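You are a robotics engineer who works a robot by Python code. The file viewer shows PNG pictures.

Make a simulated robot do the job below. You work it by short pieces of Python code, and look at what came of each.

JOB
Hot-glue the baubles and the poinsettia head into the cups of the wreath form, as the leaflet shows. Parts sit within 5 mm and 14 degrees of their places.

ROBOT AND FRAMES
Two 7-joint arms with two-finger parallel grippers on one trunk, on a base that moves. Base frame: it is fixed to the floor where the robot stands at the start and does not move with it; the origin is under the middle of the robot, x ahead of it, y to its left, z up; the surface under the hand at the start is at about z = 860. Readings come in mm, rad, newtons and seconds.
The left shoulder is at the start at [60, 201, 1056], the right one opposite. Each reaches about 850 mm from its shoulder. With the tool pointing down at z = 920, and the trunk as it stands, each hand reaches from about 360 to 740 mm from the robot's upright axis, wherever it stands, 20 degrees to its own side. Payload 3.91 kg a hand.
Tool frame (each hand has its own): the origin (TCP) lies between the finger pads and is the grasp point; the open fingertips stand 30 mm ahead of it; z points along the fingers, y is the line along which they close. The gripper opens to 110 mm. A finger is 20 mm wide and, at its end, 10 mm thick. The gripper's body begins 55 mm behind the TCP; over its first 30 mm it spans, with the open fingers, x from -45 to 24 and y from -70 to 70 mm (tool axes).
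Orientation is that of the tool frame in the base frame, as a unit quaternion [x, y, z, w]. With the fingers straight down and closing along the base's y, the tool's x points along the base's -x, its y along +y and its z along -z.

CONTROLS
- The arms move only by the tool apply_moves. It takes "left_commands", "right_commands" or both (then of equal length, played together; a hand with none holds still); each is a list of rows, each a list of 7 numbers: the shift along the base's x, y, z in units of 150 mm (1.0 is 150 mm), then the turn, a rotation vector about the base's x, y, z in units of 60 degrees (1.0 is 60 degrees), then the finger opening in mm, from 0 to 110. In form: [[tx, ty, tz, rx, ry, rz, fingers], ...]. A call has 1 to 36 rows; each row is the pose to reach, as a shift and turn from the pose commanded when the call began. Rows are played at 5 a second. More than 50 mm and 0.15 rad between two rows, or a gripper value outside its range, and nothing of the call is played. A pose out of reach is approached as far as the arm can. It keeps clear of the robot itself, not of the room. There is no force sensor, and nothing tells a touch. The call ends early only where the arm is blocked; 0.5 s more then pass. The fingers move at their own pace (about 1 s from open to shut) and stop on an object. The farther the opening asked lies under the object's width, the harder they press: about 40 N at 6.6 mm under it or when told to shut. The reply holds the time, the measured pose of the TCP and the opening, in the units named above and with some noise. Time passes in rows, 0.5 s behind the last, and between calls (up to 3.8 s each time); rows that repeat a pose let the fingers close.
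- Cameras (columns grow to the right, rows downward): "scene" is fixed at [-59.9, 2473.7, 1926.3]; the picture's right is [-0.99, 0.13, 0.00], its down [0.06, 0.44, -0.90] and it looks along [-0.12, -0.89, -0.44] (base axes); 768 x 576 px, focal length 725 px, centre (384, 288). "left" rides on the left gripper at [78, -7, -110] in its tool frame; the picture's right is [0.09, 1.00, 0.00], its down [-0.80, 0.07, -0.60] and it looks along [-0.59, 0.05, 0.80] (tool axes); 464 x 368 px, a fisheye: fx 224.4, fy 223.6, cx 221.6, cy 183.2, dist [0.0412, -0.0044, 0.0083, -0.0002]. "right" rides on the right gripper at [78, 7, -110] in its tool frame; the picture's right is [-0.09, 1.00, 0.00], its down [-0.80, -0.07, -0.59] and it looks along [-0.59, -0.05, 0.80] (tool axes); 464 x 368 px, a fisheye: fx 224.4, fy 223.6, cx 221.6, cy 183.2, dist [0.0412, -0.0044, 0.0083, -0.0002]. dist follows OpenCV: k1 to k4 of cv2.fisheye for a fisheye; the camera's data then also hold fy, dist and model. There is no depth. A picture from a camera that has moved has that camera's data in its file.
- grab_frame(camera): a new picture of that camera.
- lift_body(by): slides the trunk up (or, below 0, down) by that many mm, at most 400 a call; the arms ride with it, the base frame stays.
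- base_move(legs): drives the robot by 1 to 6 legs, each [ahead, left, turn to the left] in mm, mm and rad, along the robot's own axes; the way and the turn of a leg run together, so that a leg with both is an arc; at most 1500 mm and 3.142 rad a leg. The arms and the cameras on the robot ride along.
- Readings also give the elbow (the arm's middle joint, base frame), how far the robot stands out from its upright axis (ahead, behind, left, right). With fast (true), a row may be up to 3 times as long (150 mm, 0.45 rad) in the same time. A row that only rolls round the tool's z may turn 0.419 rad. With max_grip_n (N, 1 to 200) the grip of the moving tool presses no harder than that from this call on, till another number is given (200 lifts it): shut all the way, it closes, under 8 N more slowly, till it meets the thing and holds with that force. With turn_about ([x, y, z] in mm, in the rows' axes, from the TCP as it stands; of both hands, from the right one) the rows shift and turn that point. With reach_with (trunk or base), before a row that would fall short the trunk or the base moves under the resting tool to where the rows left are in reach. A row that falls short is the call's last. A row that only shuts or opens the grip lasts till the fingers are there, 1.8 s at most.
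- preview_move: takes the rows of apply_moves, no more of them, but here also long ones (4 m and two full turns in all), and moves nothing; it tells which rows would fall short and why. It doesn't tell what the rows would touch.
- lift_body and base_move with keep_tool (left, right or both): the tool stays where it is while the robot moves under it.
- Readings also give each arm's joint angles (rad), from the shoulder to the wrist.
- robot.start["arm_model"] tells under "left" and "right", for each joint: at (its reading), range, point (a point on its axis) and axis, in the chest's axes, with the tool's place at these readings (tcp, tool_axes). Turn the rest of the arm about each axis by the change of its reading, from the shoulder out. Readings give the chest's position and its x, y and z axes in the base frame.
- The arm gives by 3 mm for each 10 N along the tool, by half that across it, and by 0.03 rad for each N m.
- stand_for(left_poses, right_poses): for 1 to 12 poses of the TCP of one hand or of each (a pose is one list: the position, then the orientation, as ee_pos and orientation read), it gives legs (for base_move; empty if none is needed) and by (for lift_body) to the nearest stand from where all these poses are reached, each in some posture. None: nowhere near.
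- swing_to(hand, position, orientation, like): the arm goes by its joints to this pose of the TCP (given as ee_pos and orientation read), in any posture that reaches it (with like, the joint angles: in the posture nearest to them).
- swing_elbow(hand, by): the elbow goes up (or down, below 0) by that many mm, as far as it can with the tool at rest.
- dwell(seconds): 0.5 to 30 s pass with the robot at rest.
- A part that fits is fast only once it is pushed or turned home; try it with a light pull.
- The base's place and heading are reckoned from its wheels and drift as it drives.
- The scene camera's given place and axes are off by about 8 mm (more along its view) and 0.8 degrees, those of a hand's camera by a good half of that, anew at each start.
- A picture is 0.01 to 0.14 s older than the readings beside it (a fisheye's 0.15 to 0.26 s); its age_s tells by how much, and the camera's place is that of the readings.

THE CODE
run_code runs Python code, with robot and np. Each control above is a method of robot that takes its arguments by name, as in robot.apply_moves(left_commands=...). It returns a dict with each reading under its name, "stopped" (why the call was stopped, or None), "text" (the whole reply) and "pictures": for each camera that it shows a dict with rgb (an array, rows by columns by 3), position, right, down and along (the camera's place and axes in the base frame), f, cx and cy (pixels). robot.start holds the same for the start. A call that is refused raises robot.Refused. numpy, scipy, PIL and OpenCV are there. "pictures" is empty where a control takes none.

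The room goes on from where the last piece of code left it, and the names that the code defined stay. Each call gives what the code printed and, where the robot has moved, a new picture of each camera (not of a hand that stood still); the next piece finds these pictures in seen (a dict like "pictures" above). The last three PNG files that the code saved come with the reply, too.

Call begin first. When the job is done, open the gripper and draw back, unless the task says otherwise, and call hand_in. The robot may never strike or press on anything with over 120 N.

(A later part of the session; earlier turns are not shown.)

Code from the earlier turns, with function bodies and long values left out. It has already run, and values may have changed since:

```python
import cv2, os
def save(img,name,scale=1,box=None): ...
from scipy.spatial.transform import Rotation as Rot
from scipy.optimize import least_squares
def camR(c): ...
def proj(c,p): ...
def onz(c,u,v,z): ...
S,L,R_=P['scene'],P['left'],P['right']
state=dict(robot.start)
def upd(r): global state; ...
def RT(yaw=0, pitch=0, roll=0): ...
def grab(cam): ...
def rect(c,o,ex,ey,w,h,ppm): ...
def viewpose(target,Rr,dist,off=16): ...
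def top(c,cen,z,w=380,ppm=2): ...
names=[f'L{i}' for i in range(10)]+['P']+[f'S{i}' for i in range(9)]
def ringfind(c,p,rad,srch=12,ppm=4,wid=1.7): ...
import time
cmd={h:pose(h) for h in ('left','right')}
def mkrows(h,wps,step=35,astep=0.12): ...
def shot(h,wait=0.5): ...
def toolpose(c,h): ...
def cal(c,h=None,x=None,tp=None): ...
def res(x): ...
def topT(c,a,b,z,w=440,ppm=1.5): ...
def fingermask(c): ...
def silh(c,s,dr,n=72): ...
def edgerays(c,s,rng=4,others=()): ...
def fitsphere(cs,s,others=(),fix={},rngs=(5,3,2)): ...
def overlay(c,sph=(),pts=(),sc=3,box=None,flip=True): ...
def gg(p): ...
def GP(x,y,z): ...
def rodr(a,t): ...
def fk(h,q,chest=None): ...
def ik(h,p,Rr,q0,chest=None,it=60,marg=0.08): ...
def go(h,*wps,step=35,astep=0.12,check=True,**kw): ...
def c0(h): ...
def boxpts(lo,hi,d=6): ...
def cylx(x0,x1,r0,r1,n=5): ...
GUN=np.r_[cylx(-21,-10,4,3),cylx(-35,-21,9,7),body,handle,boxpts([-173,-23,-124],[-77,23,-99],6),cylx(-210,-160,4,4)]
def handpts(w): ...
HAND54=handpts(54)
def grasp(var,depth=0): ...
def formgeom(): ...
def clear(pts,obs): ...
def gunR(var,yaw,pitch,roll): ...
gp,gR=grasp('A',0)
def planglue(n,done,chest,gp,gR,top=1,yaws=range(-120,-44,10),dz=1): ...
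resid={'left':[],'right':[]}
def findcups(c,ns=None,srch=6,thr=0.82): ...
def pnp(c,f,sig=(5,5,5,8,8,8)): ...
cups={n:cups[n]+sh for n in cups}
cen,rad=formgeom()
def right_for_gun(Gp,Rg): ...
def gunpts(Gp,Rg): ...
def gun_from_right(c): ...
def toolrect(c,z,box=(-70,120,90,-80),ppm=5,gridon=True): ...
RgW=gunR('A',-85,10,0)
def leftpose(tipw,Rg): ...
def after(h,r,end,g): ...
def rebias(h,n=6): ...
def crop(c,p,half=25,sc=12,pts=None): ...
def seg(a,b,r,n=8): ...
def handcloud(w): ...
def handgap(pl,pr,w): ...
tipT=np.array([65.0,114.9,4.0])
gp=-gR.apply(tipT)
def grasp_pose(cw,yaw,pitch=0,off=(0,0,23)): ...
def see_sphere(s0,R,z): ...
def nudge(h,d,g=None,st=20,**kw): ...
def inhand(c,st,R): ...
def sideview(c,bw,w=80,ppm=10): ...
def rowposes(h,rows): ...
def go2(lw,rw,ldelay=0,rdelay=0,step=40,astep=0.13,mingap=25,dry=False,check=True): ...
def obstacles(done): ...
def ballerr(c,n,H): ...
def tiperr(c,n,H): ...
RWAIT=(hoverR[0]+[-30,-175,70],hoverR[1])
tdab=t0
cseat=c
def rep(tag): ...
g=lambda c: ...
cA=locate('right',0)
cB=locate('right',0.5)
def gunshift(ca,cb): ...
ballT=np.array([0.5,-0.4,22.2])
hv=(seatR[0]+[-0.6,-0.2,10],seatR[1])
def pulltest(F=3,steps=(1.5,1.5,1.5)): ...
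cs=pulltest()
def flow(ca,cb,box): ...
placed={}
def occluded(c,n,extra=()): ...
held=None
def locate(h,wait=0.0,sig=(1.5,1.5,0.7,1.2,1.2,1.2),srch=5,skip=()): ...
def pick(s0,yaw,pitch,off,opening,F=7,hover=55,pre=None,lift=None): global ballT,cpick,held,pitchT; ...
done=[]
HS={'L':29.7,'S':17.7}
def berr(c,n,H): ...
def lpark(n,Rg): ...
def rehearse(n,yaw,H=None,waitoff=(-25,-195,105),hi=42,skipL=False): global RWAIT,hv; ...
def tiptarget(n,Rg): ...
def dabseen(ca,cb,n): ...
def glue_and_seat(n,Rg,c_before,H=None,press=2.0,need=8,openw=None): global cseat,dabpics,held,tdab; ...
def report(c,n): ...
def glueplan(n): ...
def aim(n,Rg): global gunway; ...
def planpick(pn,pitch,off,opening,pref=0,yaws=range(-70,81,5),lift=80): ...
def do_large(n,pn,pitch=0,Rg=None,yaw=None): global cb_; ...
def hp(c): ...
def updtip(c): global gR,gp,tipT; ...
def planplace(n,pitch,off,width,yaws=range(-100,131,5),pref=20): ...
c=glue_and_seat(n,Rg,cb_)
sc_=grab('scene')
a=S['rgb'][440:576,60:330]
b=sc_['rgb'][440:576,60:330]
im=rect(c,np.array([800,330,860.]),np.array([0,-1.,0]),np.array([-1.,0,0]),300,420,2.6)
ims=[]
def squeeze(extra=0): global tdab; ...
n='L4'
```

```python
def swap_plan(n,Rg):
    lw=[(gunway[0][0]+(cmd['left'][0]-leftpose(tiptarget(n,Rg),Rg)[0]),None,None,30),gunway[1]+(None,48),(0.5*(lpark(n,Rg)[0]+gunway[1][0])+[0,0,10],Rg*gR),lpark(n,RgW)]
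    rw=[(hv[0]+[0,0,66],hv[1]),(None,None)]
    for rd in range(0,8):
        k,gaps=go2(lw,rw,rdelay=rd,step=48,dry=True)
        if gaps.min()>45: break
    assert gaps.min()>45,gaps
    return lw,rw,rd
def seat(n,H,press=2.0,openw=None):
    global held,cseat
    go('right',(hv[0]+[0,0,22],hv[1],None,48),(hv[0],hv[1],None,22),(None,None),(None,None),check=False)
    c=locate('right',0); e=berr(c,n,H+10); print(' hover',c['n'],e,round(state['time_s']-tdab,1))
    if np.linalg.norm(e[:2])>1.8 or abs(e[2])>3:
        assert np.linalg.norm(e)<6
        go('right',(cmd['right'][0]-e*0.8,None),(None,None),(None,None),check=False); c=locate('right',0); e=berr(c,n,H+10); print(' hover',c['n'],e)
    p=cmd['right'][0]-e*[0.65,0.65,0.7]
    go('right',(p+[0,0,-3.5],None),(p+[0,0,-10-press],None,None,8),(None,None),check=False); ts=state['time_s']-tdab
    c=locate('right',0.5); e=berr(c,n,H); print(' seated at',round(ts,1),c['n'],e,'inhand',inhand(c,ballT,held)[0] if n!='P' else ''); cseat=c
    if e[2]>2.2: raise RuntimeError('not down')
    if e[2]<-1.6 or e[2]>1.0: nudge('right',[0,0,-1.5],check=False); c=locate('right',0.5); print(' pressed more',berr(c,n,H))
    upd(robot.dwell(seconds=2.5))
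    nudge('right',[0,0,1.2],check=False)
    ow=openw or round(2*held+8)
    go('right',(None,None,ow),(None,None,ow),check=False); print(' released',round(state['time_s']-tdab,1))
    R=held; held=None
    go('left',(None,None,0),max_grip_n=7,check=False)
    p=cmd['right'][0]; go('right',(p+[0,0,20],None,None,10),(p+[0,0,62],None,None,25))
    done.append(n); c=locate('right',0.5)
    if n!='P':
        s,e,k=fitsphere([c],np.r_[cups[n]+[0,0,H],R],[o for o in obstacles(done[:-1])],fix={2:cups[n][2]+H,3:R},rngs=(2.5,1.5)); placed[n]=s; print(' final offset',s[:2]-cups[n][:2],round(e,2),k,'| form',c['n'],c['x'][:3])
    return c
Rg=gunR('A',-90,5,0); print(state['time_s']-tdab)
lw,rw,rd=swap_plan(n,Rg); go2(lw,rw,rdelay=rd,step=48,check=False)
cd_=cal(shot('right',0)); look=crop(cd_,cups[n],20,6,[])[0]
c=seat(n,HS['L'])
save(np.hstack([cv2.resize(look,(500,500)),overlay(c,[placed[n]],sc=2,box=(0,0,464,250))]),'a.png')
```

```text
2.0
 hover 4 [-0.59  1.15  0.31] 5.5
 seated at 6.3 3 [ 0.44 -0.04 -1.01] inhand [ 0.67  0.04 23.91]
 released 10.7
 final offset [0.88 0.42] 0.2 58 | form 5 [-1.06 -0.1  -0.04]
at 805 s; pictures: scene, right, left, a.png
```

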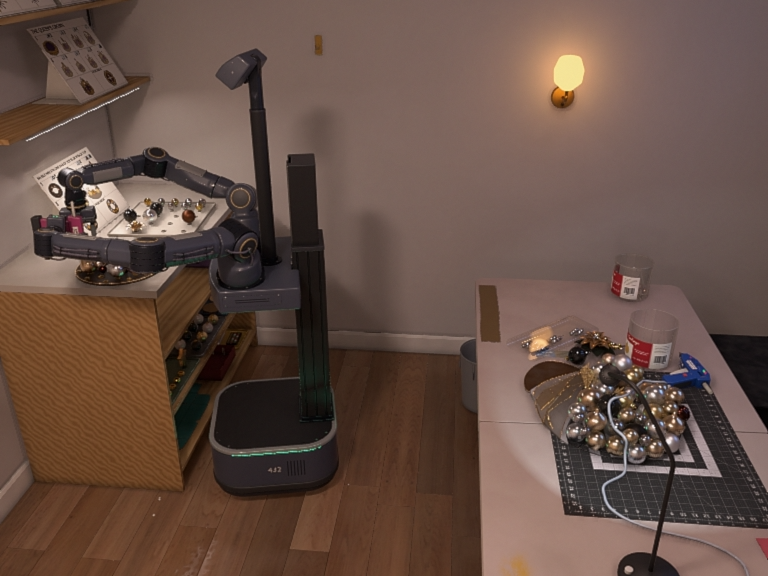

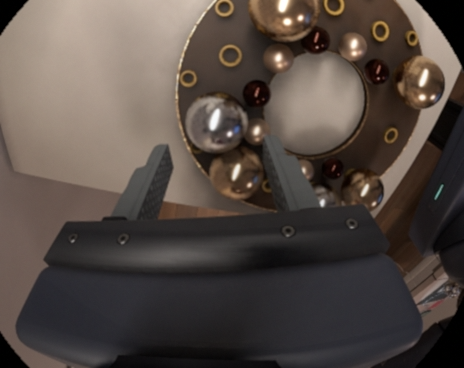

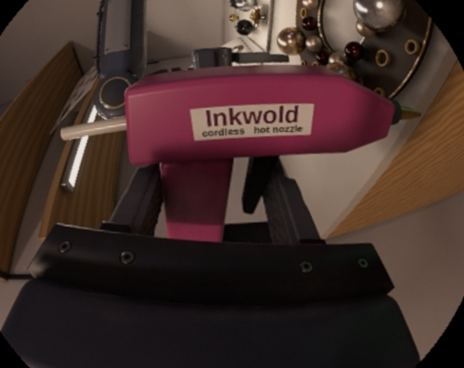

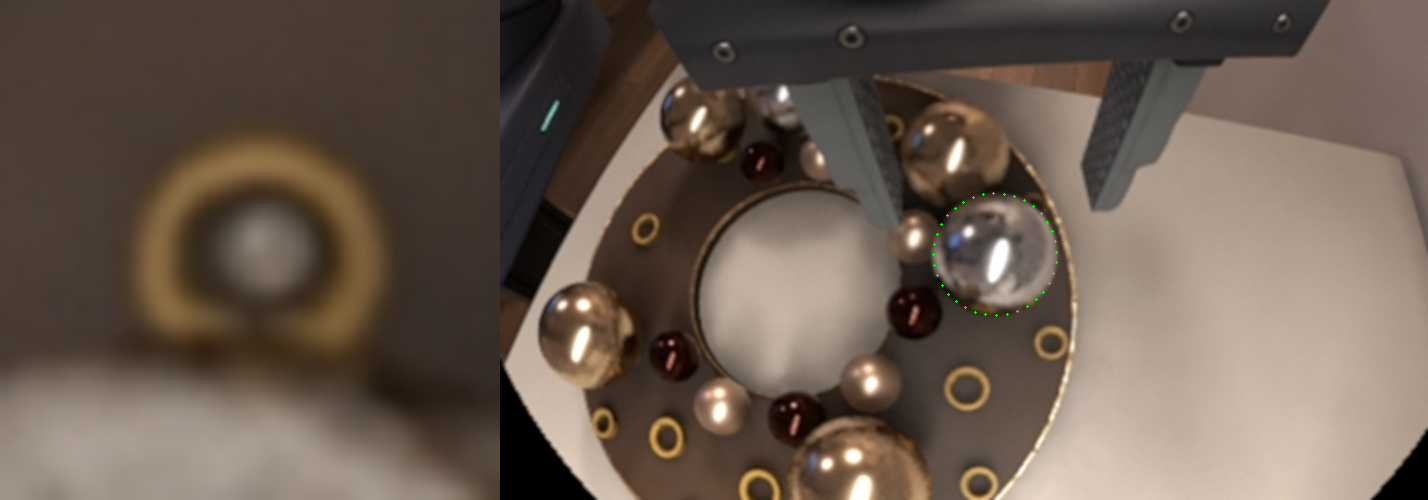

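```python
def rehearse(n,yaw,H=None,waitoff=(-25,-195,105),hi=42):
    global hv,RWAIT,cref
    H=H or HS[n[0]]; p,Rr=grasp_pose(cups[n]+[0,0,H+10],yaw,pitchT,ballT)
    RWAIT=(np.array([min(p[0]+waitoff[0],600),p[1]+waitoff[1],p[2]+waitoff[2]-H]),Rr)
    go2([lpark(n,RgW)],[RWAIT])
    go2(None,[(p+[0,0,68],Rr),(p+[0,0,hi],Rr)])
    c=locate('right',0.5); e=berr(c,n,H+10+hi); print(' high',c['n'],e,round(c['e'],2)); assert np.linalg.norm(e)<6 and c['n']>0
    go('right',(cmd['right'][0]-e+[0,0,-8],None),(cmd['right'][0]-e+[0,0,-hi],None,None,14),check=False)
    c=locate('right',0.5); e=berr(c,n,H+10); print(' low',c['n'],e,round(c['e'],2)); assert np.linalg.norm(e)<4
    hv=(cmd['right'][0]-e*0.6,Rr)
    go('right',(cmd['right'][0]+[0,0,30],None,None,15),(hv[0]+[0,0,66],None),check=False); cref=locate('right',0.5)
    go('right',RWAIT,check=False)
    return c
def cupfloor(c,n):
    q,sc=ringfind(c,cups[n],7 if n[0]=='S' else 9.3,4)
    im=top(c,q-[0,0,3],q[2]-3,5,4).astype(float); return im[...,2].mean(),sc
def glue_and_seat(n,Rg,c_before,H=None,**kw):
    global dabpics,cd_
    H=H or HS[n[0]]
    lw,rw,rd=swap_plan(n,Rg)
    lr,_,_=mkrows('left',lw,48,0.13); rr,_,_=mkrows('right',rw+[hv],48,0.13)
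    for k in ({'left_commands':lr},{'right_commands':rr}):
        t=robot.preview_move(**k)['text']; assert 'every row is in reach' in t,t
    w1,w2,ims=squeeze(0); dabpics=[c_before]+ims
    go2(lw,rw,rdelay=rd,step=48,check=False)
    cd_=cal(shot('right',0)); b0,b1=cupfloor(cref,n),cupfloor(cd_,n); print(' squeeze',w1,w2,'cup floor',np.round(b0,2),np.round(b1,2))
    if b1[0]-b0[0]<12: raise RuntimeError('no dab seen')
    return seat(n,H,**kw)
def report(c,n):
    a=np.vstack([cv2.resize(x['rgb'][88:138,404:454],None,fx=5,fy=5,interpolation=cv2.INTER_CUBIC) for x in (dabpics[0],dabpics[-1])])
    a2=np.vstack([crop(x,cups[n],12,10.42,[])[0][:250,:250] for x in (cref,cd_)])
    b=overlay(c,[placed[n]] if n in placed else [],sc=2,box=(20,0,420,250))
    save(np.hstack([a,a2,b]),'a.png')
n='L7'; do_large(n,'V3')
```

```text
gun -90 10 0 clear 20.8 18.9 low 931 [-0.19  1.18  0.31  1.27  1.18  0.78 -0.81]
 beads 3.4
 place 0 20.8 [ 0.17  0.58  0.45  1.57 -0.63  1.2   0.5 ]
 pick 40 12.3 [ 1.08  0.66  0.97  1.25 -0.88  1.44 -0.83]
 seen [-0.27  0.76  0.  ] 0.11 69
 before close [-0.27  0.03 23.87] 0 0.14 66
 closed 54.8 [-0.38  0.1  24.53] 0.12 48
 in hand (array([-0.14,  0.14, 24.2 ]), np.float64(0.19561271895640608), 48) 54.8
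 high 2 [0.34 4.1  0.03] 0.04
 low 2 [-0.57 -0.57 -0.28] 0.03
 tip 25 1 [ 1.17 -0.07  0.98] 0.0 [-1.53 -0.82 -0.65  2.45]
 tip 6 4 [ 0.21  0.3  -0.68] 0.22 
 tip 0 4 [-0.69  0.37  1.06] 0.23 
 tip 0 4 [-0.16  0.41  0.06] 0.19 
 squeeze 52.5 56.7 cup floor [59.38  0.87] [128.48   0.82]
 hover 2 [ 0.3  -0.56 -1.75] 6.2
 seated at 7.1 2 [-0.46 -0.03 -1.19] inhand [-0.28 -0.16 24.2 ]
 released 11.5
 final offset [-0.46 -0.31] 0.29 59 | form 2 [-0.32  2.02 -0.64]
[0.422, 0.7, 0.852, 1.569, -0.866, 1.335, 0.656] [0.838, 1.079, 1.314, 1.419, 0.003, 1.002, -0.019]
at 849 s; pictures: scene, right, left, a.png
```

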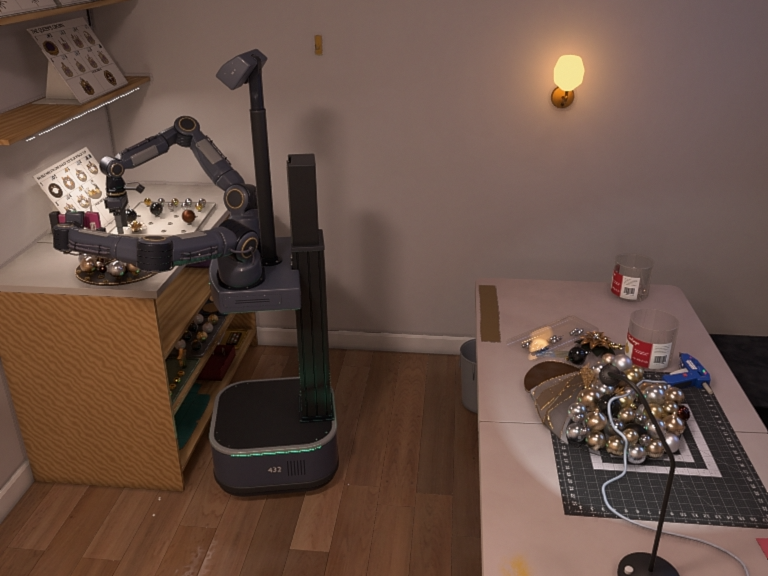

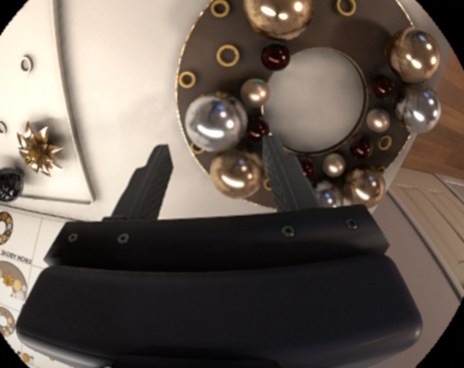

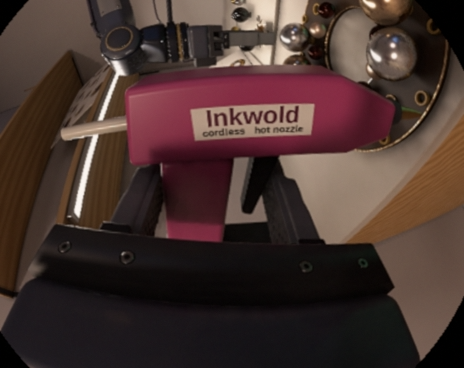

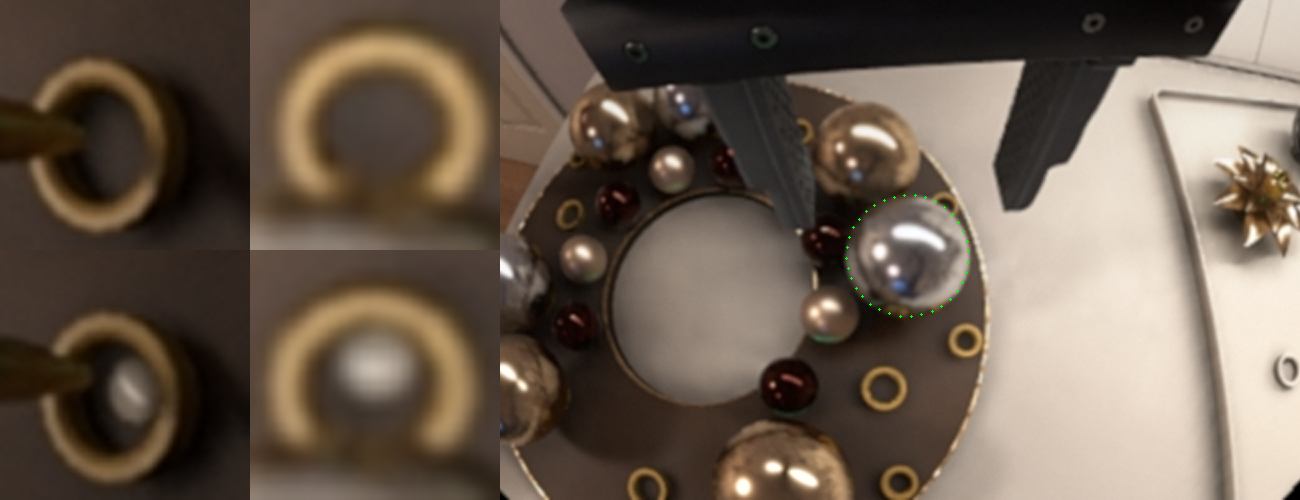

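```python
def survey(poses):
    out=[]
    for y,p,d in poses:
        ps=viewpose(cen+[0,0,15],RT(y,p),d,17); go2(None,[ps+(110,)]); c=locate('right',0.5); out.append(c); print(c['n'],c['x'],round(c['e'],2))
    return out
go2([leftpose([560,340,975],RgW)],None)
sv=survey([(0,0,300),(-40,5,290),(0,20,290),(45,15,290),(90,10,290),(90,-10,300),(45,-5,300)])
LM={}
def refit(sv):
    allS={**{f'b{i}':np.r_[cen+rad[f'S{i}']*74+[0,0,8.3],13.4] for i in range(9)},**{m:placed[m].copy() for m in placed}}
    for m in allS:
        s,e,k=fitsphere(sv,allS[m],[allS[o] for o in allS if o!=m and allS[o][2]>allS[m][2]-3],rngs=(2.5,1.6,1.2)); LM[m]=s
        print(m,(s[:3]-cups[m]) if m in cups else s[:3]-allS[m][:3],round(s[3],2),round(e,2),k)
refit(sv)
save(overlay(sv[0],LM.values(),sc=3,box=(60,0,400,230)),'a.png')
```

```text
4 [-0.12  1.69  0.21  0.11 -0.29 -1.18] 0.06
5 [ 0.69  1.31 -0.05  0.6   0.01 -1.8 ] 0.16
2 [ 0.5   2.11  0.34 -0.01  0.03  0.6 ] 0.04
4 [-0.18  1.71 -0.32  0.19 -0.05 -0.93] 0.09
5 [-0.59  1.22 -0.53 -0.29  0.17 -3.08] 0.13
6 [ 0.67  1.34 -1.12  0.29 -0.1  -2.38] 0.09
5 [ 0.06  1.46 -0.48  0.63 -0.26 -1.8 ] 0.08
b0 [ 0.09 -0.14  0.88] 12.55 0.15 439
b1 [-0.26  0.01  0.22] 13.94 0.04 494
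b2 [ 0.15 -0.27  0.28] 12.54 0.11 397
b3 [-0.    0.14  0.05] 13.97 0.03 502
b4 [ 0.18  0.27 -1.02] 13.05 0.15 471
b5 [-0.2  -0.05  0.02] 13.68 0.02 479
b6 [-0.25  0.27 -0.36] 13.12 0.17 414
b7 [-0.14  0.05  0.78] 13.91 0.05 485
b8 [ 0.1  -0.33  0.99] 12.88 0.13 464
L0 [-0.97  0.78 29.42] 27.71 0.2 400
L3 [-0.35 -0.38 29.84] 27.55 0.18 385
L6 [-0.41 -0.34 29.51] 27.52 0.19 418
L9 [-0.14  0.18 30.17] 27.73 0.19 443
L1 [-0.47  0.62 29.81] 27.48 0.19 363
L4 [ 0.12  0.04 30.17] 27.44 0.17 437
L7 [-0.83  0.07 31.2 ] 27.22 0.22 393
at 865 s; pictures: scene, right, left, a.png
```

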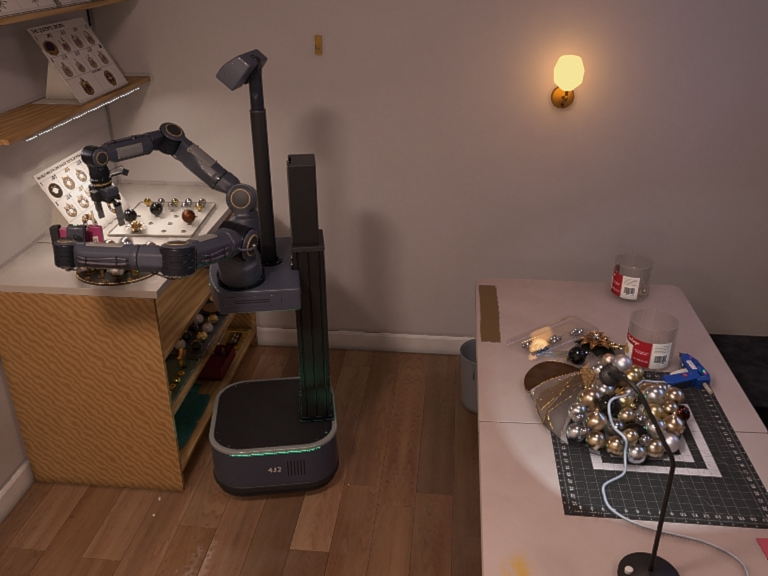

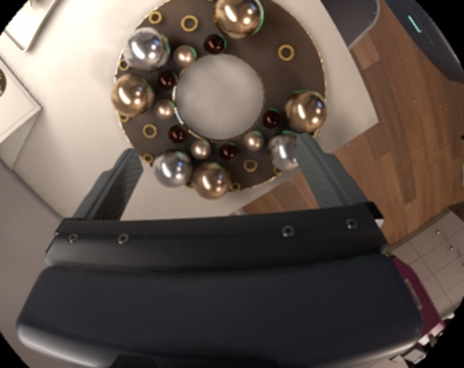

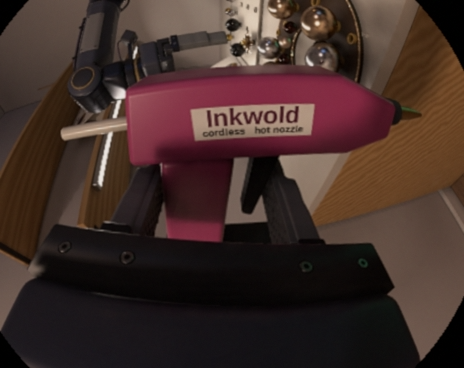

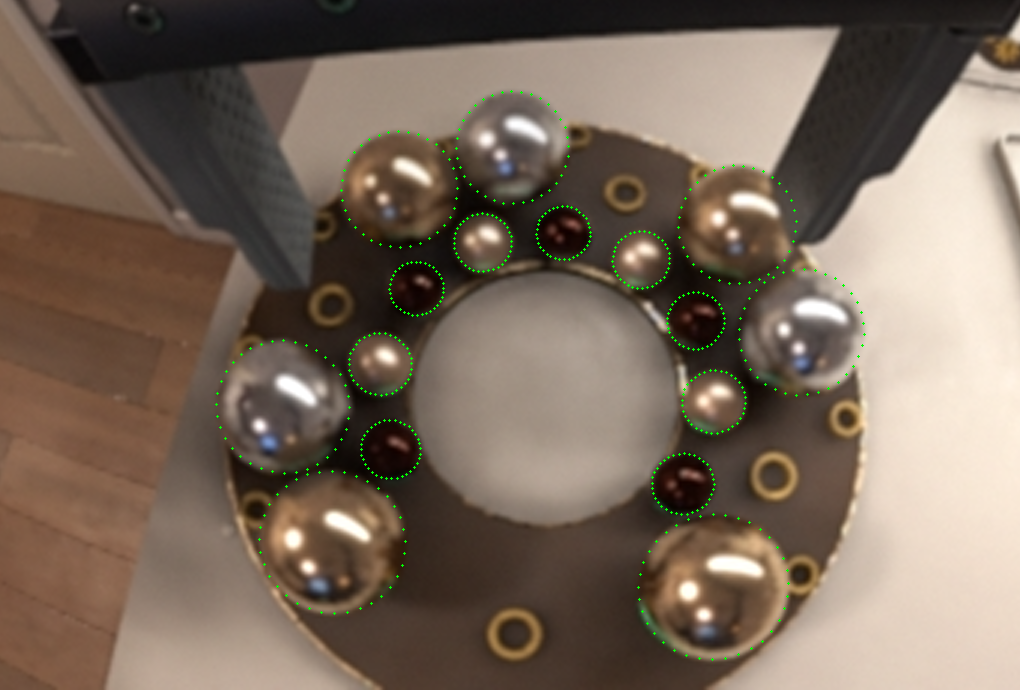

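```python
BIAS={'right':np.array([0.1,1.5,-0.3]),'left':np.zeros(3)}; xlog={'left':[],'right':[]}
_lm=np.ones((368,464),np.uint8)
cv2.fillPoly(_lm,[np.array([[55,120],[120,80],[160,62],[335,58],[400,95],[426,108],[426,122],[395,135],[375,155],[290,165],[330,236],[464,240],[464,368],[0,368],[0,200]])],0)
yy,xx=np.mgrid[:368,:464]; _lm[np.hypot(xx-222,yy-183)>255]=0; _lm[:2]=0; _lm[:,-2:]=0
def obstacles(done):
    o=[LM[f'b{i}'].copy() for i in range(9)]
    for n in done:
        s=LM[n].copy() if n in LM else np.r_[cups[n]+[0,0,17.7],15.2] if n[0]=='S' else np.r_[cups[n]+[0,0,29.7],27.6] if n[0]=='L' else np.r_[cups[n]+[0,0,15],42]
        o.append(s)
    return np.array(o)
def locate(h,wait=0.0,sig=(1.0,1.0,0.7,1.0,1.0,1.3),srch=5,skip=()):
    c=shot(h,wait); raw=toolpose(c,h); p0,R0=raw[0]+BIAS[h],raw[1]
    mask=_lm if h=='left' else fingermask(c)*(np.hypot(xx-222,yy-183)<255); c['mask']=mask
    c=cal(c,tp=(p0,R0)); ex=[np.r_[p0+R0.apply(ballT),held+0.7]] if (h=='right' and held) else []
    ns=[m for m in names if m not in done and m not in skip and not occluded(c,m,ex)]
    f=findcups(c,ns,srch,0.8) if ns else {}
    ns=list(f); Pn=np.array([cups[m] for m in ns]); uv=np.array([f[m] for m in ns])
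    mk=lambda x:cal(c,tp=(p0+x[:3],Rot.from_rotvec(x[3:]/1000)*R0))
    x=np.zeros(6); allo=obstacles(done); keys=[f'b{i}' for i in range(9)]+list(done)
    for rng in (3,1.5):
        cc=mk(x); Rc=camR(cc); E=[]
        for i,m in enumerate(keys):
            if m not in LM or m[0]=='K' or (m in('L2','L8')): continue
            s=LM[m]; D=np.linalg.norm(s[:3]-cc['position'])
            oth=[o for j,o in enumerate(allo) if j!=i and np.linalg.norm(o[:3]-cc['position'])<D+(25 if o[3]>20 else 0)]+ex
            d=edgerays(cc,s,rng,oth)
            if len(d)>18: E.append((s,d@Rc))
        def fun(x):
            cc=mk(x); Rc=camR(cc); r=[x/sig]
            if ns: r.append((proj(cc,Pn)-uv).ravel()/(0.15 if h=='right' else 0.3))
            for s,d in E: r.append((np.linalg.norm(np.cross(d@Rc.T,s[:3]-cc['position']),axis=1)-s[3])/0.35)
            return np.concatenate(r)
        n0=6+2*len(ns)
        def loss(z):
            rho=np.empty((3,len(z))); rho[0]=np.log1p(z)/6; rho[1]=1/(1+z)/6; rho[2]=-1/(1+z)**2/6
            t=1+z[:n0]/4; rho[0,:n0]=8*(np.sqrt(t)-1); rho[1,:n0]=t**-.5; rho[2,:n0]=-t**-1.5/8
            return rho
        s_=least_squares(fun,x,loss=loss,max_nfev=25,xtol=1e-3,ftol=1e-4); x=s_.x
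    c2=mk(x); c2.update(n=len(f)+len(E),x=x,e=np.median(abs(s_.fun[n0:]))*0.35 if E else 0,f_=f,raw=raw); xlog[h].append(np.r_[x,len(f),len(E)])
    return c2
t=time.time(); c=locate('right',0); print(c['n'],c['x'],c['e'],time.time()-t)
c=locate('left',0); print(c['n'],c['x'],c['e'])
n='L5'; print(planglue(n,done,np.array(state['chest position']),gp,gR,top=6,dz=0)); print(planplace(n,0,(0,0,23.5),55))
```

```text
21 [ 0.06 -0.   -0.25  0.42 -0.03 -1.68] 0.11009956458432413 1.7576394081115723
7 [ 0.27  0.79  0.15 -0.78  0.09 -0.28] 0.24318727141125154
[((np.float64(9.447405779671243), -80, 30, -15, np.float64(16.791975855986887), np.float64(19.148467938686856), np.float64(33.225942203287566), np.float64(898.0769247781222)), array([-0.34,  1.36, -0.11,  0.63,  0.89,  0.94,  0.12])), ((np.float64(9.432449347470687), -70, 30, -5, np.float64(14.43321029223247), np.float64(19.310022248970682), np.float64(30.375506525293137), np.float64(917.4616827229368)), array([-0.38,  1.21, -0.08,  0.93,  0.97,  0.66, -0.1 ])), ((np.float64(9.17), -60, 30, 0, np.float64(15.017062649588599), np.float64(20.39401323597506), np.float64(30.000000000000004), np.float64(918.9502802947068)), array([-0.41,  1.13, -0.06,  1.09,  1.08,  0.43, -0.21])), ((np.float64(8.316831842173155), -80, 25, -10, np.float64(13.031433139591424), np.float64(15.92742755402788), np.float64(26.805957118547248), np.float64(912.4493287673313)), array([-0.3 ,  1.29, -0.02,  0.77,  0.95,  0.88, -0.1 ])), ((np.float64(8.274263500265592), -80, 30, -10, np.float64(12.651758389184142), np.float64(21.01846016580349), np.float64(31.47494888918549), np.float64(908.4823030734848)), array([-0.35,  1.32, -0.09,  0.69,  0.89,  0.91,  0.02])), ((np.float64(8.074497044712338), -60, 30, -5, np.float64(19.18834645060029), np.float64(16.942047697241655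), np.float64(30.375506525293176), np.float64(917.4616827229366)), array([-0.4 ,  1.14, -0.08,  1.07,  1.08,  0.46, -0.13]))]
 beads 3.9
(60, np.float64(20.063382671712432), array([ 0.07,  0.93,  0.6 ,  1.06, -0.8 ,  1.45, -0.51]))
at 865 s; pictures: none, as the robot has not moved
```

```python
def leftclear(wps):
    rows,_,_=mkrows('left',wps,10,0.04); cloud=np.r_[HAND54[::2],gR.inv().apply(GUN-gp)]; ob=obstacles(done); m=99
    for p,Rr in rowposes('left',rows):
        W=Rr.apply(cloud)+p; W=W[W[:,2]<960]
        if len(W): m=min(m,clear(W,ob))
    return m
def aim(n,Rg,minclear=5):
    global gunway
    updtip(shot('left',0)); tt=tiptarget(n,Rg); d=Rg.apply([1,0,0]); back=-d/-d[2]
    gunway=[leftpose(tt+back*25,Rg),leftpose(tt+back*50+[0,0,32],Rg)]
    top_=gunway[1]; pk=lpark(n,Rg); wp=[(0.5*(pk[0]+top_[0])+[0,0,10],Rg*gR),top_,gunway[0]+(None,25)]
    lc=leftclear(wp+[leftpose(tt,Rg)]); print(' gun path clear',round(lc,1)); assert lc>minclear
    go2(wp,None)
    for H in (25,6,0,0,0,0):
        c=locate('left',0.5); x=updtip(c); e=c['tp'][0]+c['tp'][1].apply(tipT)-(tt+back*H); print(' tip',H,c['n'],e,round(c['e'],2),c['x'][:3],x if H==25 else ''); assert np.linalg.norm(e)<7
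        nxt={25:6,6:0,0:0}[H]
        if H==0 and np.linalg.norm(e[:2])<0.8 and abs(e[2])<1.0: break
        nudge('left',-e*(0.85 if H else 0.6)+back*(nxt-H),st=10,check=False)
    else: c=locate('left',0.5)
    return c
n='L5'; do_large(n,'BR',Rg=gunR('A',-70,30,-5))
```

```text
beads 3.9
 place 60 20.1 [ 0.07  0.93  0.6   1.06 -0.8   1.45 -0.51]
 pick 0 87.4 [ 1.46  0.13  0.83  1.81 -0.42  1.07 -0.47]
 seen [ 0.6  -0.26  0.  ] 0.11 72
 before close [-0.44 -0.1  23.47] 1 0.09 69
 closed 54.9 [-1.02 -0.33 23.36] 0.09 49
 in hand (array([-0.88, -0.3 , 23.42]), np.float64(0.05105500876128133), 49) 54.9
 high 15 [-1.51  3.89 -3.05] 0.24
 low 13 [ 0.69 -1.58  1.88] 0.22
 gun path clear 15.3
 tip 25 3 [0.97 0.64 1.09] 0.49 [-0.91 -0.    0.02] [-1.57 -0.56 -0.68  2.36]
 tip 6 3 [-0.16 -0.46  0.47] 0.29 [-0.79  0.29 -0.17] 
 tip 0 3 [-0.3  -0.15 -1.45] 0.29 [-0.73  0.81 -0.12] 
 tip 0 4 [ 0.06 -0.14  0.43] 0.27 [-0.8   0.7  -0.59] 
Traceback (most recent call last):
  File "code79", line 22, in <module>
    n='L5'; do_large(n,'BR',Rg=gunR('A',-70,30,-5))
            ~~~~~~~~^^^^^^^^^^^^^^^^^^^^^^^^^^^^^^^
  File "code70", line 20, in do_large
    rehearse(n,yw if yaw is None else yaw); cb_=aim(n,Rg); c=glue_and_seat(n,Rg,cb_); report(c,n)
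                                                             ~~~~~~~~~~~~~^^^^^^^^^^
  File "code76", line 24, in glue_and_seat
    t=robot.preview_move(**k)['text']; assert 'every row is in reach' in t,t
                                              ^^^^^^^^^^^^^^^^^^^^^^^^^^^^
AssertionError: right hand would fall short: row 8 (row 8: the arm would meet the other arm; short by 14.0 mm and 0.0 rad; the last pose is in reach with the trunk moved by -50.0 mm; with reach_with the robot looks for a place from which the rows are in reach)
at 897 s; pictures: scene, right, left
```

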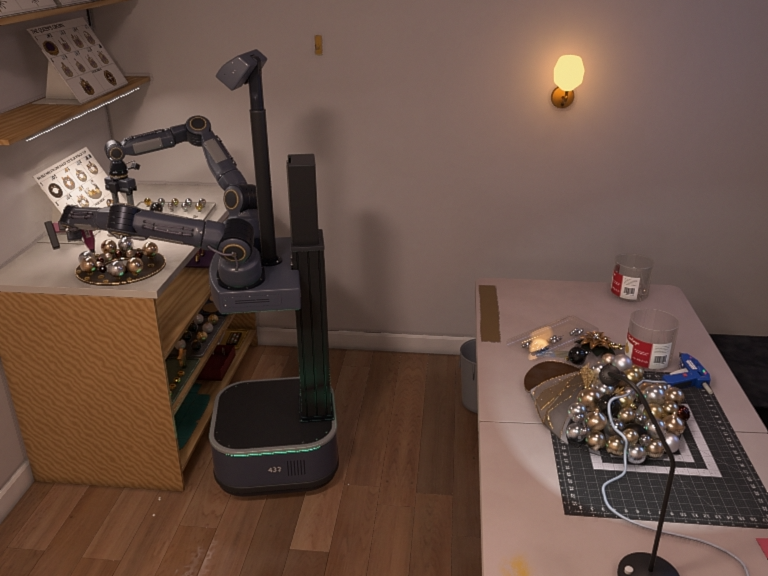

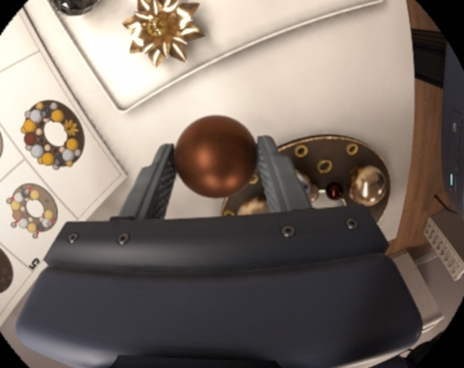

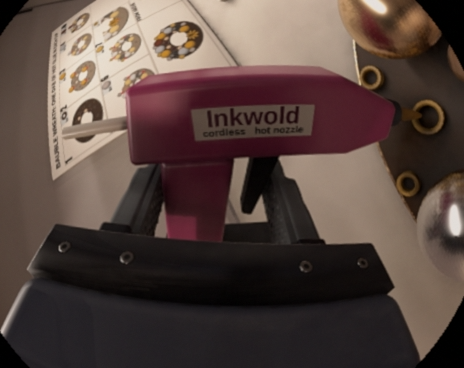

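```python
print(np.array(xlog['right'][-3:])); print(np.array(resid['right'][-6:])); print('cref',berr(cref,n,29.7+10+66),cref['f_'].keys(),hv[0])
Rg=gunR('A',-70,30,-5)
lw,rw,rd=swap_plan(n,Rg); print(rd,go2(lw,rw,rdelay=rd,step=48,dry=True))
def preview2(lw,rw,rd):
    lr,_,_=mkrows('left',lw,48,0.13); rr,_,_=mkrows('right',rw,48,0.13); rr=[[0.]*6+[0.]]*rd+rr
    k=max(len(lr),len(rr)); lr+=[lr[-1]]*(k-len(lr)); rr+=[rr[-1]]*(k-len(rr))
    return robot.preview_move(left_commands=lr,right_commands=rr)['text']
print(preview2(lw,rw+[hv],rd))
save(overlay(cref,LM.values(),[cups[m] for m in names if m not in done],sc=3,box=(20,0,420,230)),'a.png')
```

```text
[[-0.9   0.67 -0.04 -0.11  0.19 -2.99  2.   13.  ]
 [-1.3  -0.89 -1.16  0.1  -0.07 -1.95  2.   11.  ]
 [-0.89 -0.32 -0.96 -0.03  0.2  -2.13  2.   13.  ]]
[[ 0.33  2.75 -0.12  0.    2.    4.  ]
 [ 0.6   0.86 -0.98 -3.46 -2.   -2.71]
 [-1.29  1.16 -2.38  1.   -1.73 -4.44]
 [ 0.8   1.55  0.87  1.   -1.73 -4.44]
 [-1.09  1.5   1.8  -1.73 -1.   -4.44]
 [ 1.8   2.86  1.52  2.   -3.46 -4.44]]
cref [-0.01 -0.44  1.52] dict_keys(['P', 'S5']) [682.79 -47.7  938.  ]
5 (11, array([ 98.,  86.,  81., 107., 134., 120., 106.,  95.,  86.,  90., 136.]))
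every row is in reach
at 897 s; pictures: scene, a.png
```

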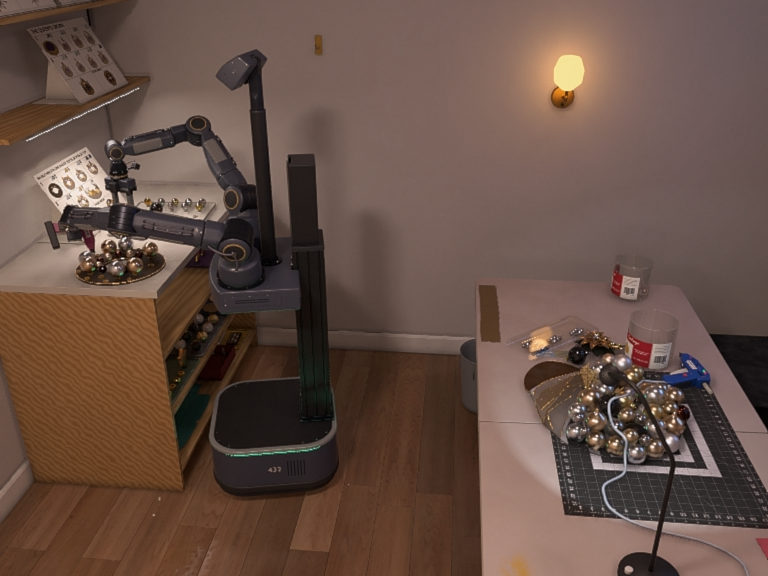

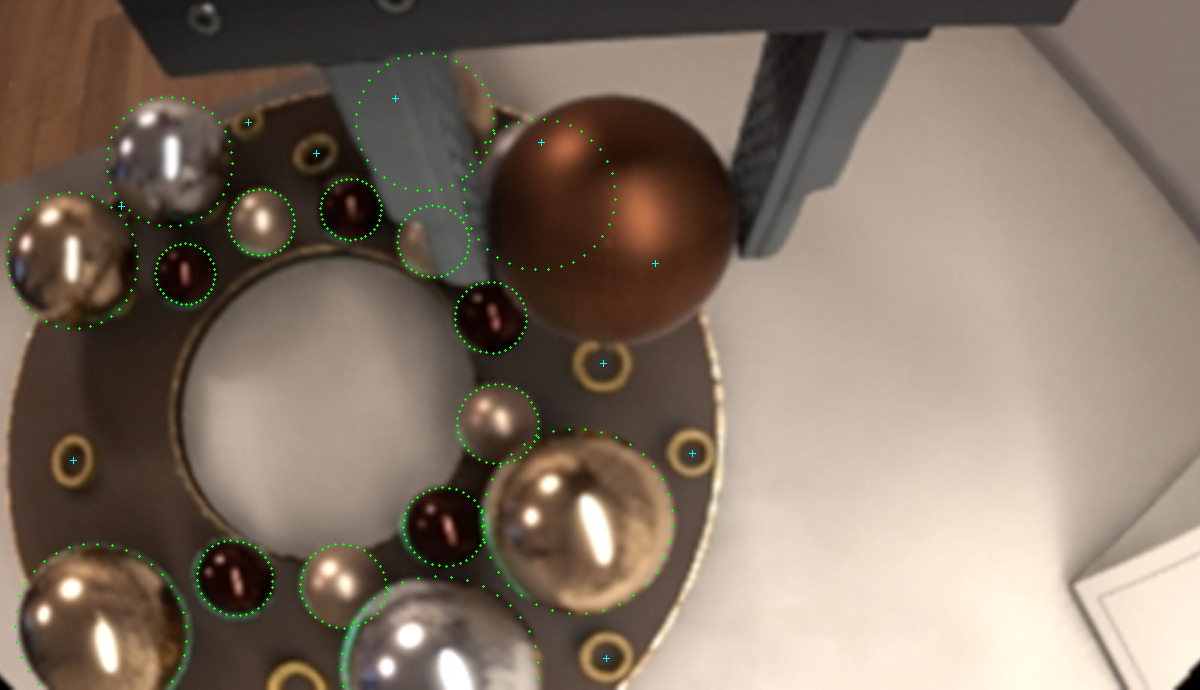

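```python
def glue_and_seat(n,Rg,c_before,H=None,**kw):
    global dabpics,cd_
    H=H or HS[n[0]]
    lw,rw,rd=swap_plan(n,Rg)
    t=preview2(lw,rw+[hv],rd); assert 'every row is in reach' in t,t
    w1,w2,ims=squeeze(0); dabpics=[c_before]+ims
    go2(lw,rw,rdelay=rd,step=48,check=False)
    cd_=cal(shot('right',0)); b0,b1=cupfloor(cref,n),cupfloor(cd_,n); print(' squeeze',w1,w2,'cup floor',np.round(b0,2),np.round(b1,2))
    if b1[0]-b0[0]<12: raise RuntimeError('no dab seen')
    return seat(n,H,**kw)
cb_=locate('left',0); print(cb_['tp'][0]+cb_['tp'][1].apply(tipT)-tiptarget(n,Rg))
c=glue_and_seat(n,Rg,cb_); report(c,n)
```

```text
[ 0.05 -0.14  0.42]
 squeeze 52.6 57.4 cup floor [42.98  0.84] [85.97  0.86]
 hover 14 [0.33 1.51 1.2 ] 6.8
 seated at 7.7 12 [ 0.18  0.07 -1.28] inhand [-1.24  0.52 23.42]
 released 13.1
 final offset [-0.64  0.44] 0.17 55 | form 16 [-0.68  0.04 -1.01]
at 914 s; pictures: scene, right, left, a.png
```

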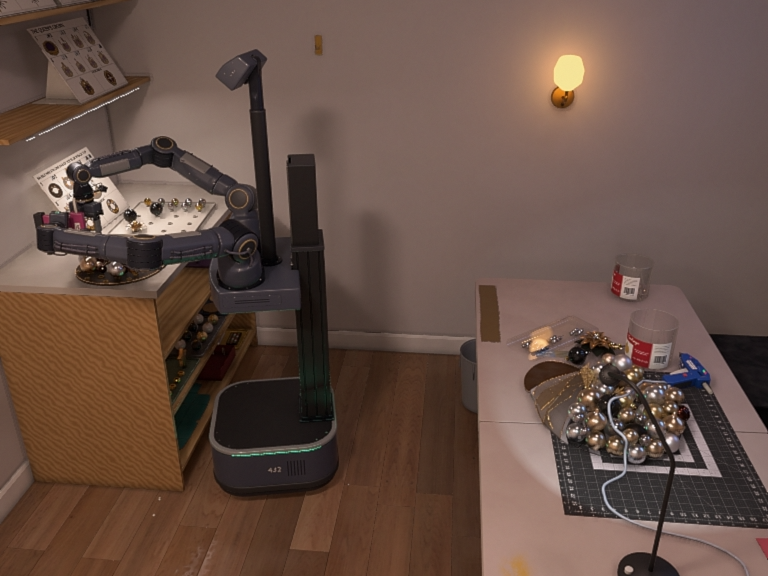

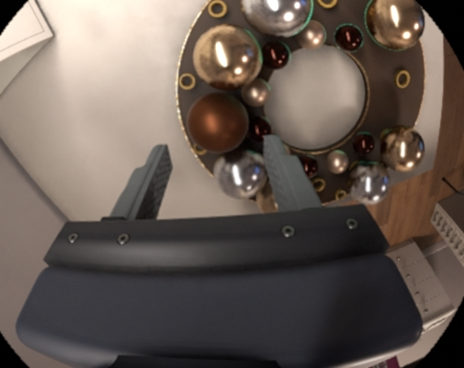

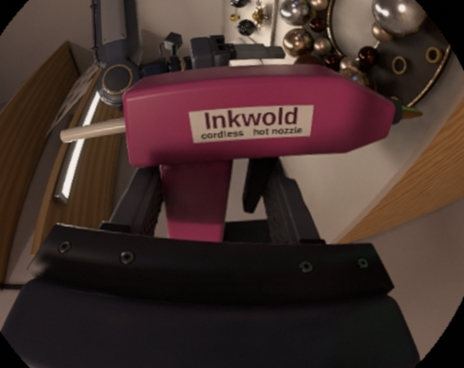

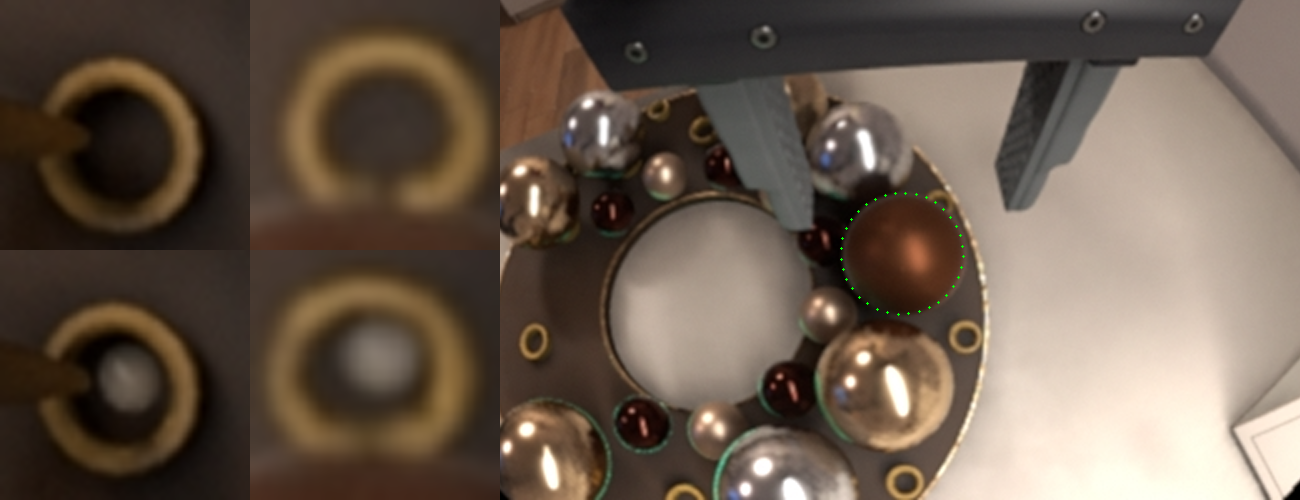

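```python
print(updtip(shot('left',0)),tipT)
LM['L5']=placed['L5'].copy(); LM['L5'][3]=27.45
n='L2'; do_large(n,'K1')
```

```text
[-2.19 -0.84 -1.32  1.31] [ 61.31 114.9    2.68]
 gun -90 0 0 clear 14.9 28.3 low 915 [ 0.22  1.08  0.23  1.23  1.08  1.29 -0.83]
 beads 2.4
 place -25 20.9 [-0.31  0.96  0.37  1.11 -0.61  1.36  1.2 ]
 pick 0 12.0 [ 1.03  0.67  0.74  1.   -0.75  1.46 -0.41]
 seen [ 1.03 -0.54  0.  ] 0.2 72
 before close [-0.41 -0.07 24.23] 1 0.27 72
 closed 54.8 [-1.18 -0.11 24.01] 0.3 51
 in hand (array([-0.74, -0.38, 24.12]), np.float64(0.28149547070083614), 51) 54.8
 high 16 [-0.13  2.16  0.57] 0.26
 low 12 [0.72 0.31 0.09] 0.31
 gun path clear 15.6
 tip 25 7 [-0.06  0.44  1.59] 0.21 [0.13 1.07 0.16] [-2.25 -0.81 -1.44  1.45]
 tip 6 7 [ 0.35 -0.72 -0.06] 0.27 [-0.28  1.15 -0.4 ] 
 tip 0 6 [-0.65 -0.07  0.43] 0.2 [-0.68  0.91  0.26] 
 squeeze 52.8 56.6 cup floor [48.34  0.74] [74.94  0.76]
 hover 12 [-1.23  0.63  0.11] 5.1
 seated at 6.1 11 [ 1.    0.27 -0.21] inhand [-0.68 -0.56 24.12]
 released 10.7
 final offset [ 0.59 -0.92] 0.33 54 | form 17 [-0.09  0.32  1.17]
[-0.162, 1.031, 0.67, 1.131, -0.862, 1.435, 1.318] [0.817, 1.121, 1.276, 0.969, -0.003, 1.421, -0.068]
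at 956 s; pictures: scene, right, left, a.png
```

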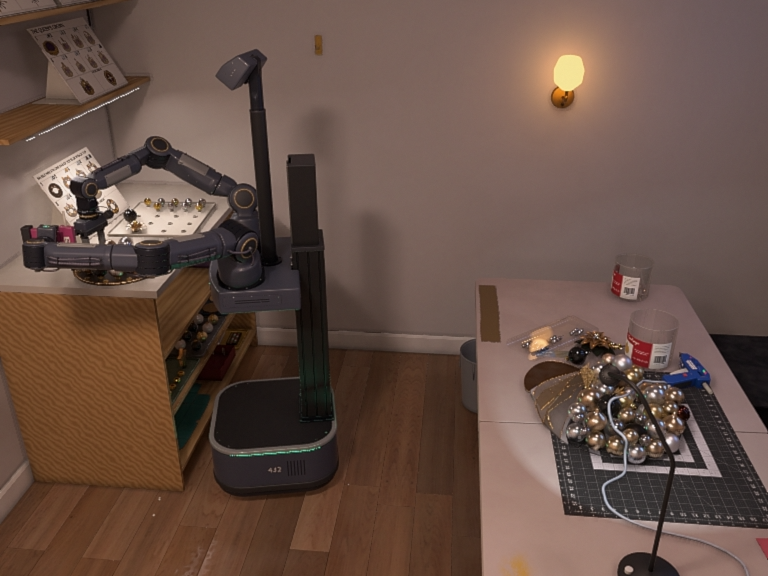

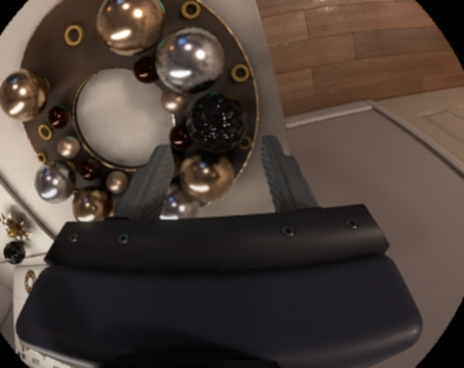

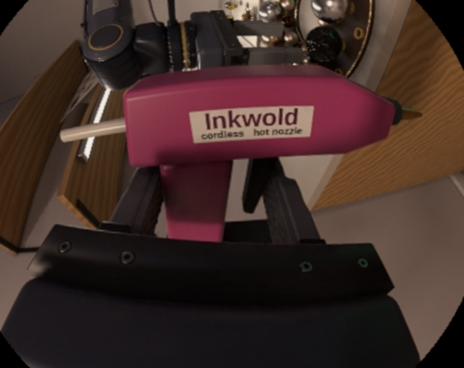

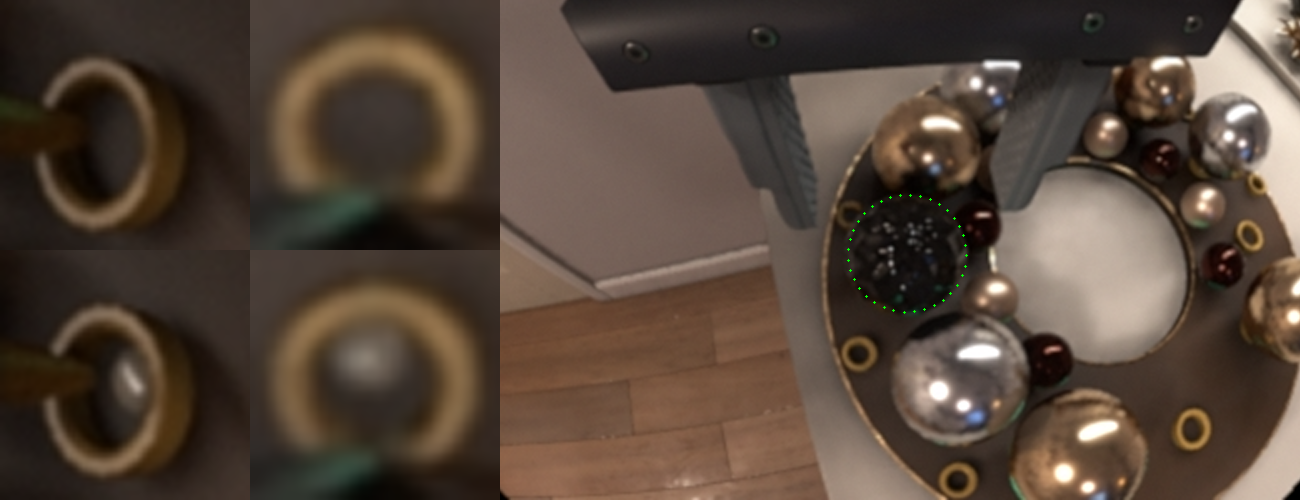

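```python
BIAS['left']=np.array([-0.4,0.6,0])
n='L8'; do_large(n,'K2',pitch=8,Rg=gunR('A',-90,10,0) if False else None)
```

```text
gun -90 10 0 clear 16.2 18.7 low 931 [-0.12  1.08  0.39  1.54  1.31  0.68 -1.02]
 beads 2.4
 place -30 18.7 [ 0.02  0.39  0.34  1.88 -0.68  1.01  1.19]
 pick 0 28.7 [ 0.87  0.75  0.8   0.99 -0.82  1.36 -0.22]
 seen [0.04 0.04 0.  ] 0.29 72
 before close [ 0.33 -0.04 22.95] 2 0.26 72
 closed 55.3 [-0.05 -0.17 22.93] 0.27 52
 in hand (array([ 0.3 , -0.26, 22.94]), np.float64(0.2769310542152965), 52) 55.3
 high 15 [ 1.77  1.85 -0.39] 0.19
 low 11 [0.27 0.95 0.94] 0.21
 gun path clear 17.0
 tip 25 4 [-0.98  1.97  3.05] 0.25 [-0.67  0.49  0.49] [-2.54 -0.92 -1.44  2.31]
 tip 6 4 [ 0.49 -1.18 -0.27] 0.26 [-0.43  1.    0.6 ] 
 tip 0 5 [-0.41  0.42  0.18] 0.22 [0.45 1.14 0.19] 
 squeeze 52.7 56.6 cup floor [56.64  0.93] [128.1    0.94]
 hover 11 [-3.03  0.68  0.51] 5.7
 hover 11 [-0.58 -0.6  -1.62]
 seated at 7.4 9 [ 1.03  0.54 -1.68] inhand [-0.34  0.26 22.94]
 pressed more [ 1.28  0.47 -1.83]
 released 12.7
 final offset [0.21 1.8 ] 0.3 47 | form 15 [-0.39  0.71 -0.04]
[0.377, 0.506, 0.798, 1.885, -0.901, 1.134, 1.367] [0.995, 1.016, 1.379, 1.665, 0.051, 0.895, -0.044]
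at 1000 s; pictures: scene, right, left, a.png
```

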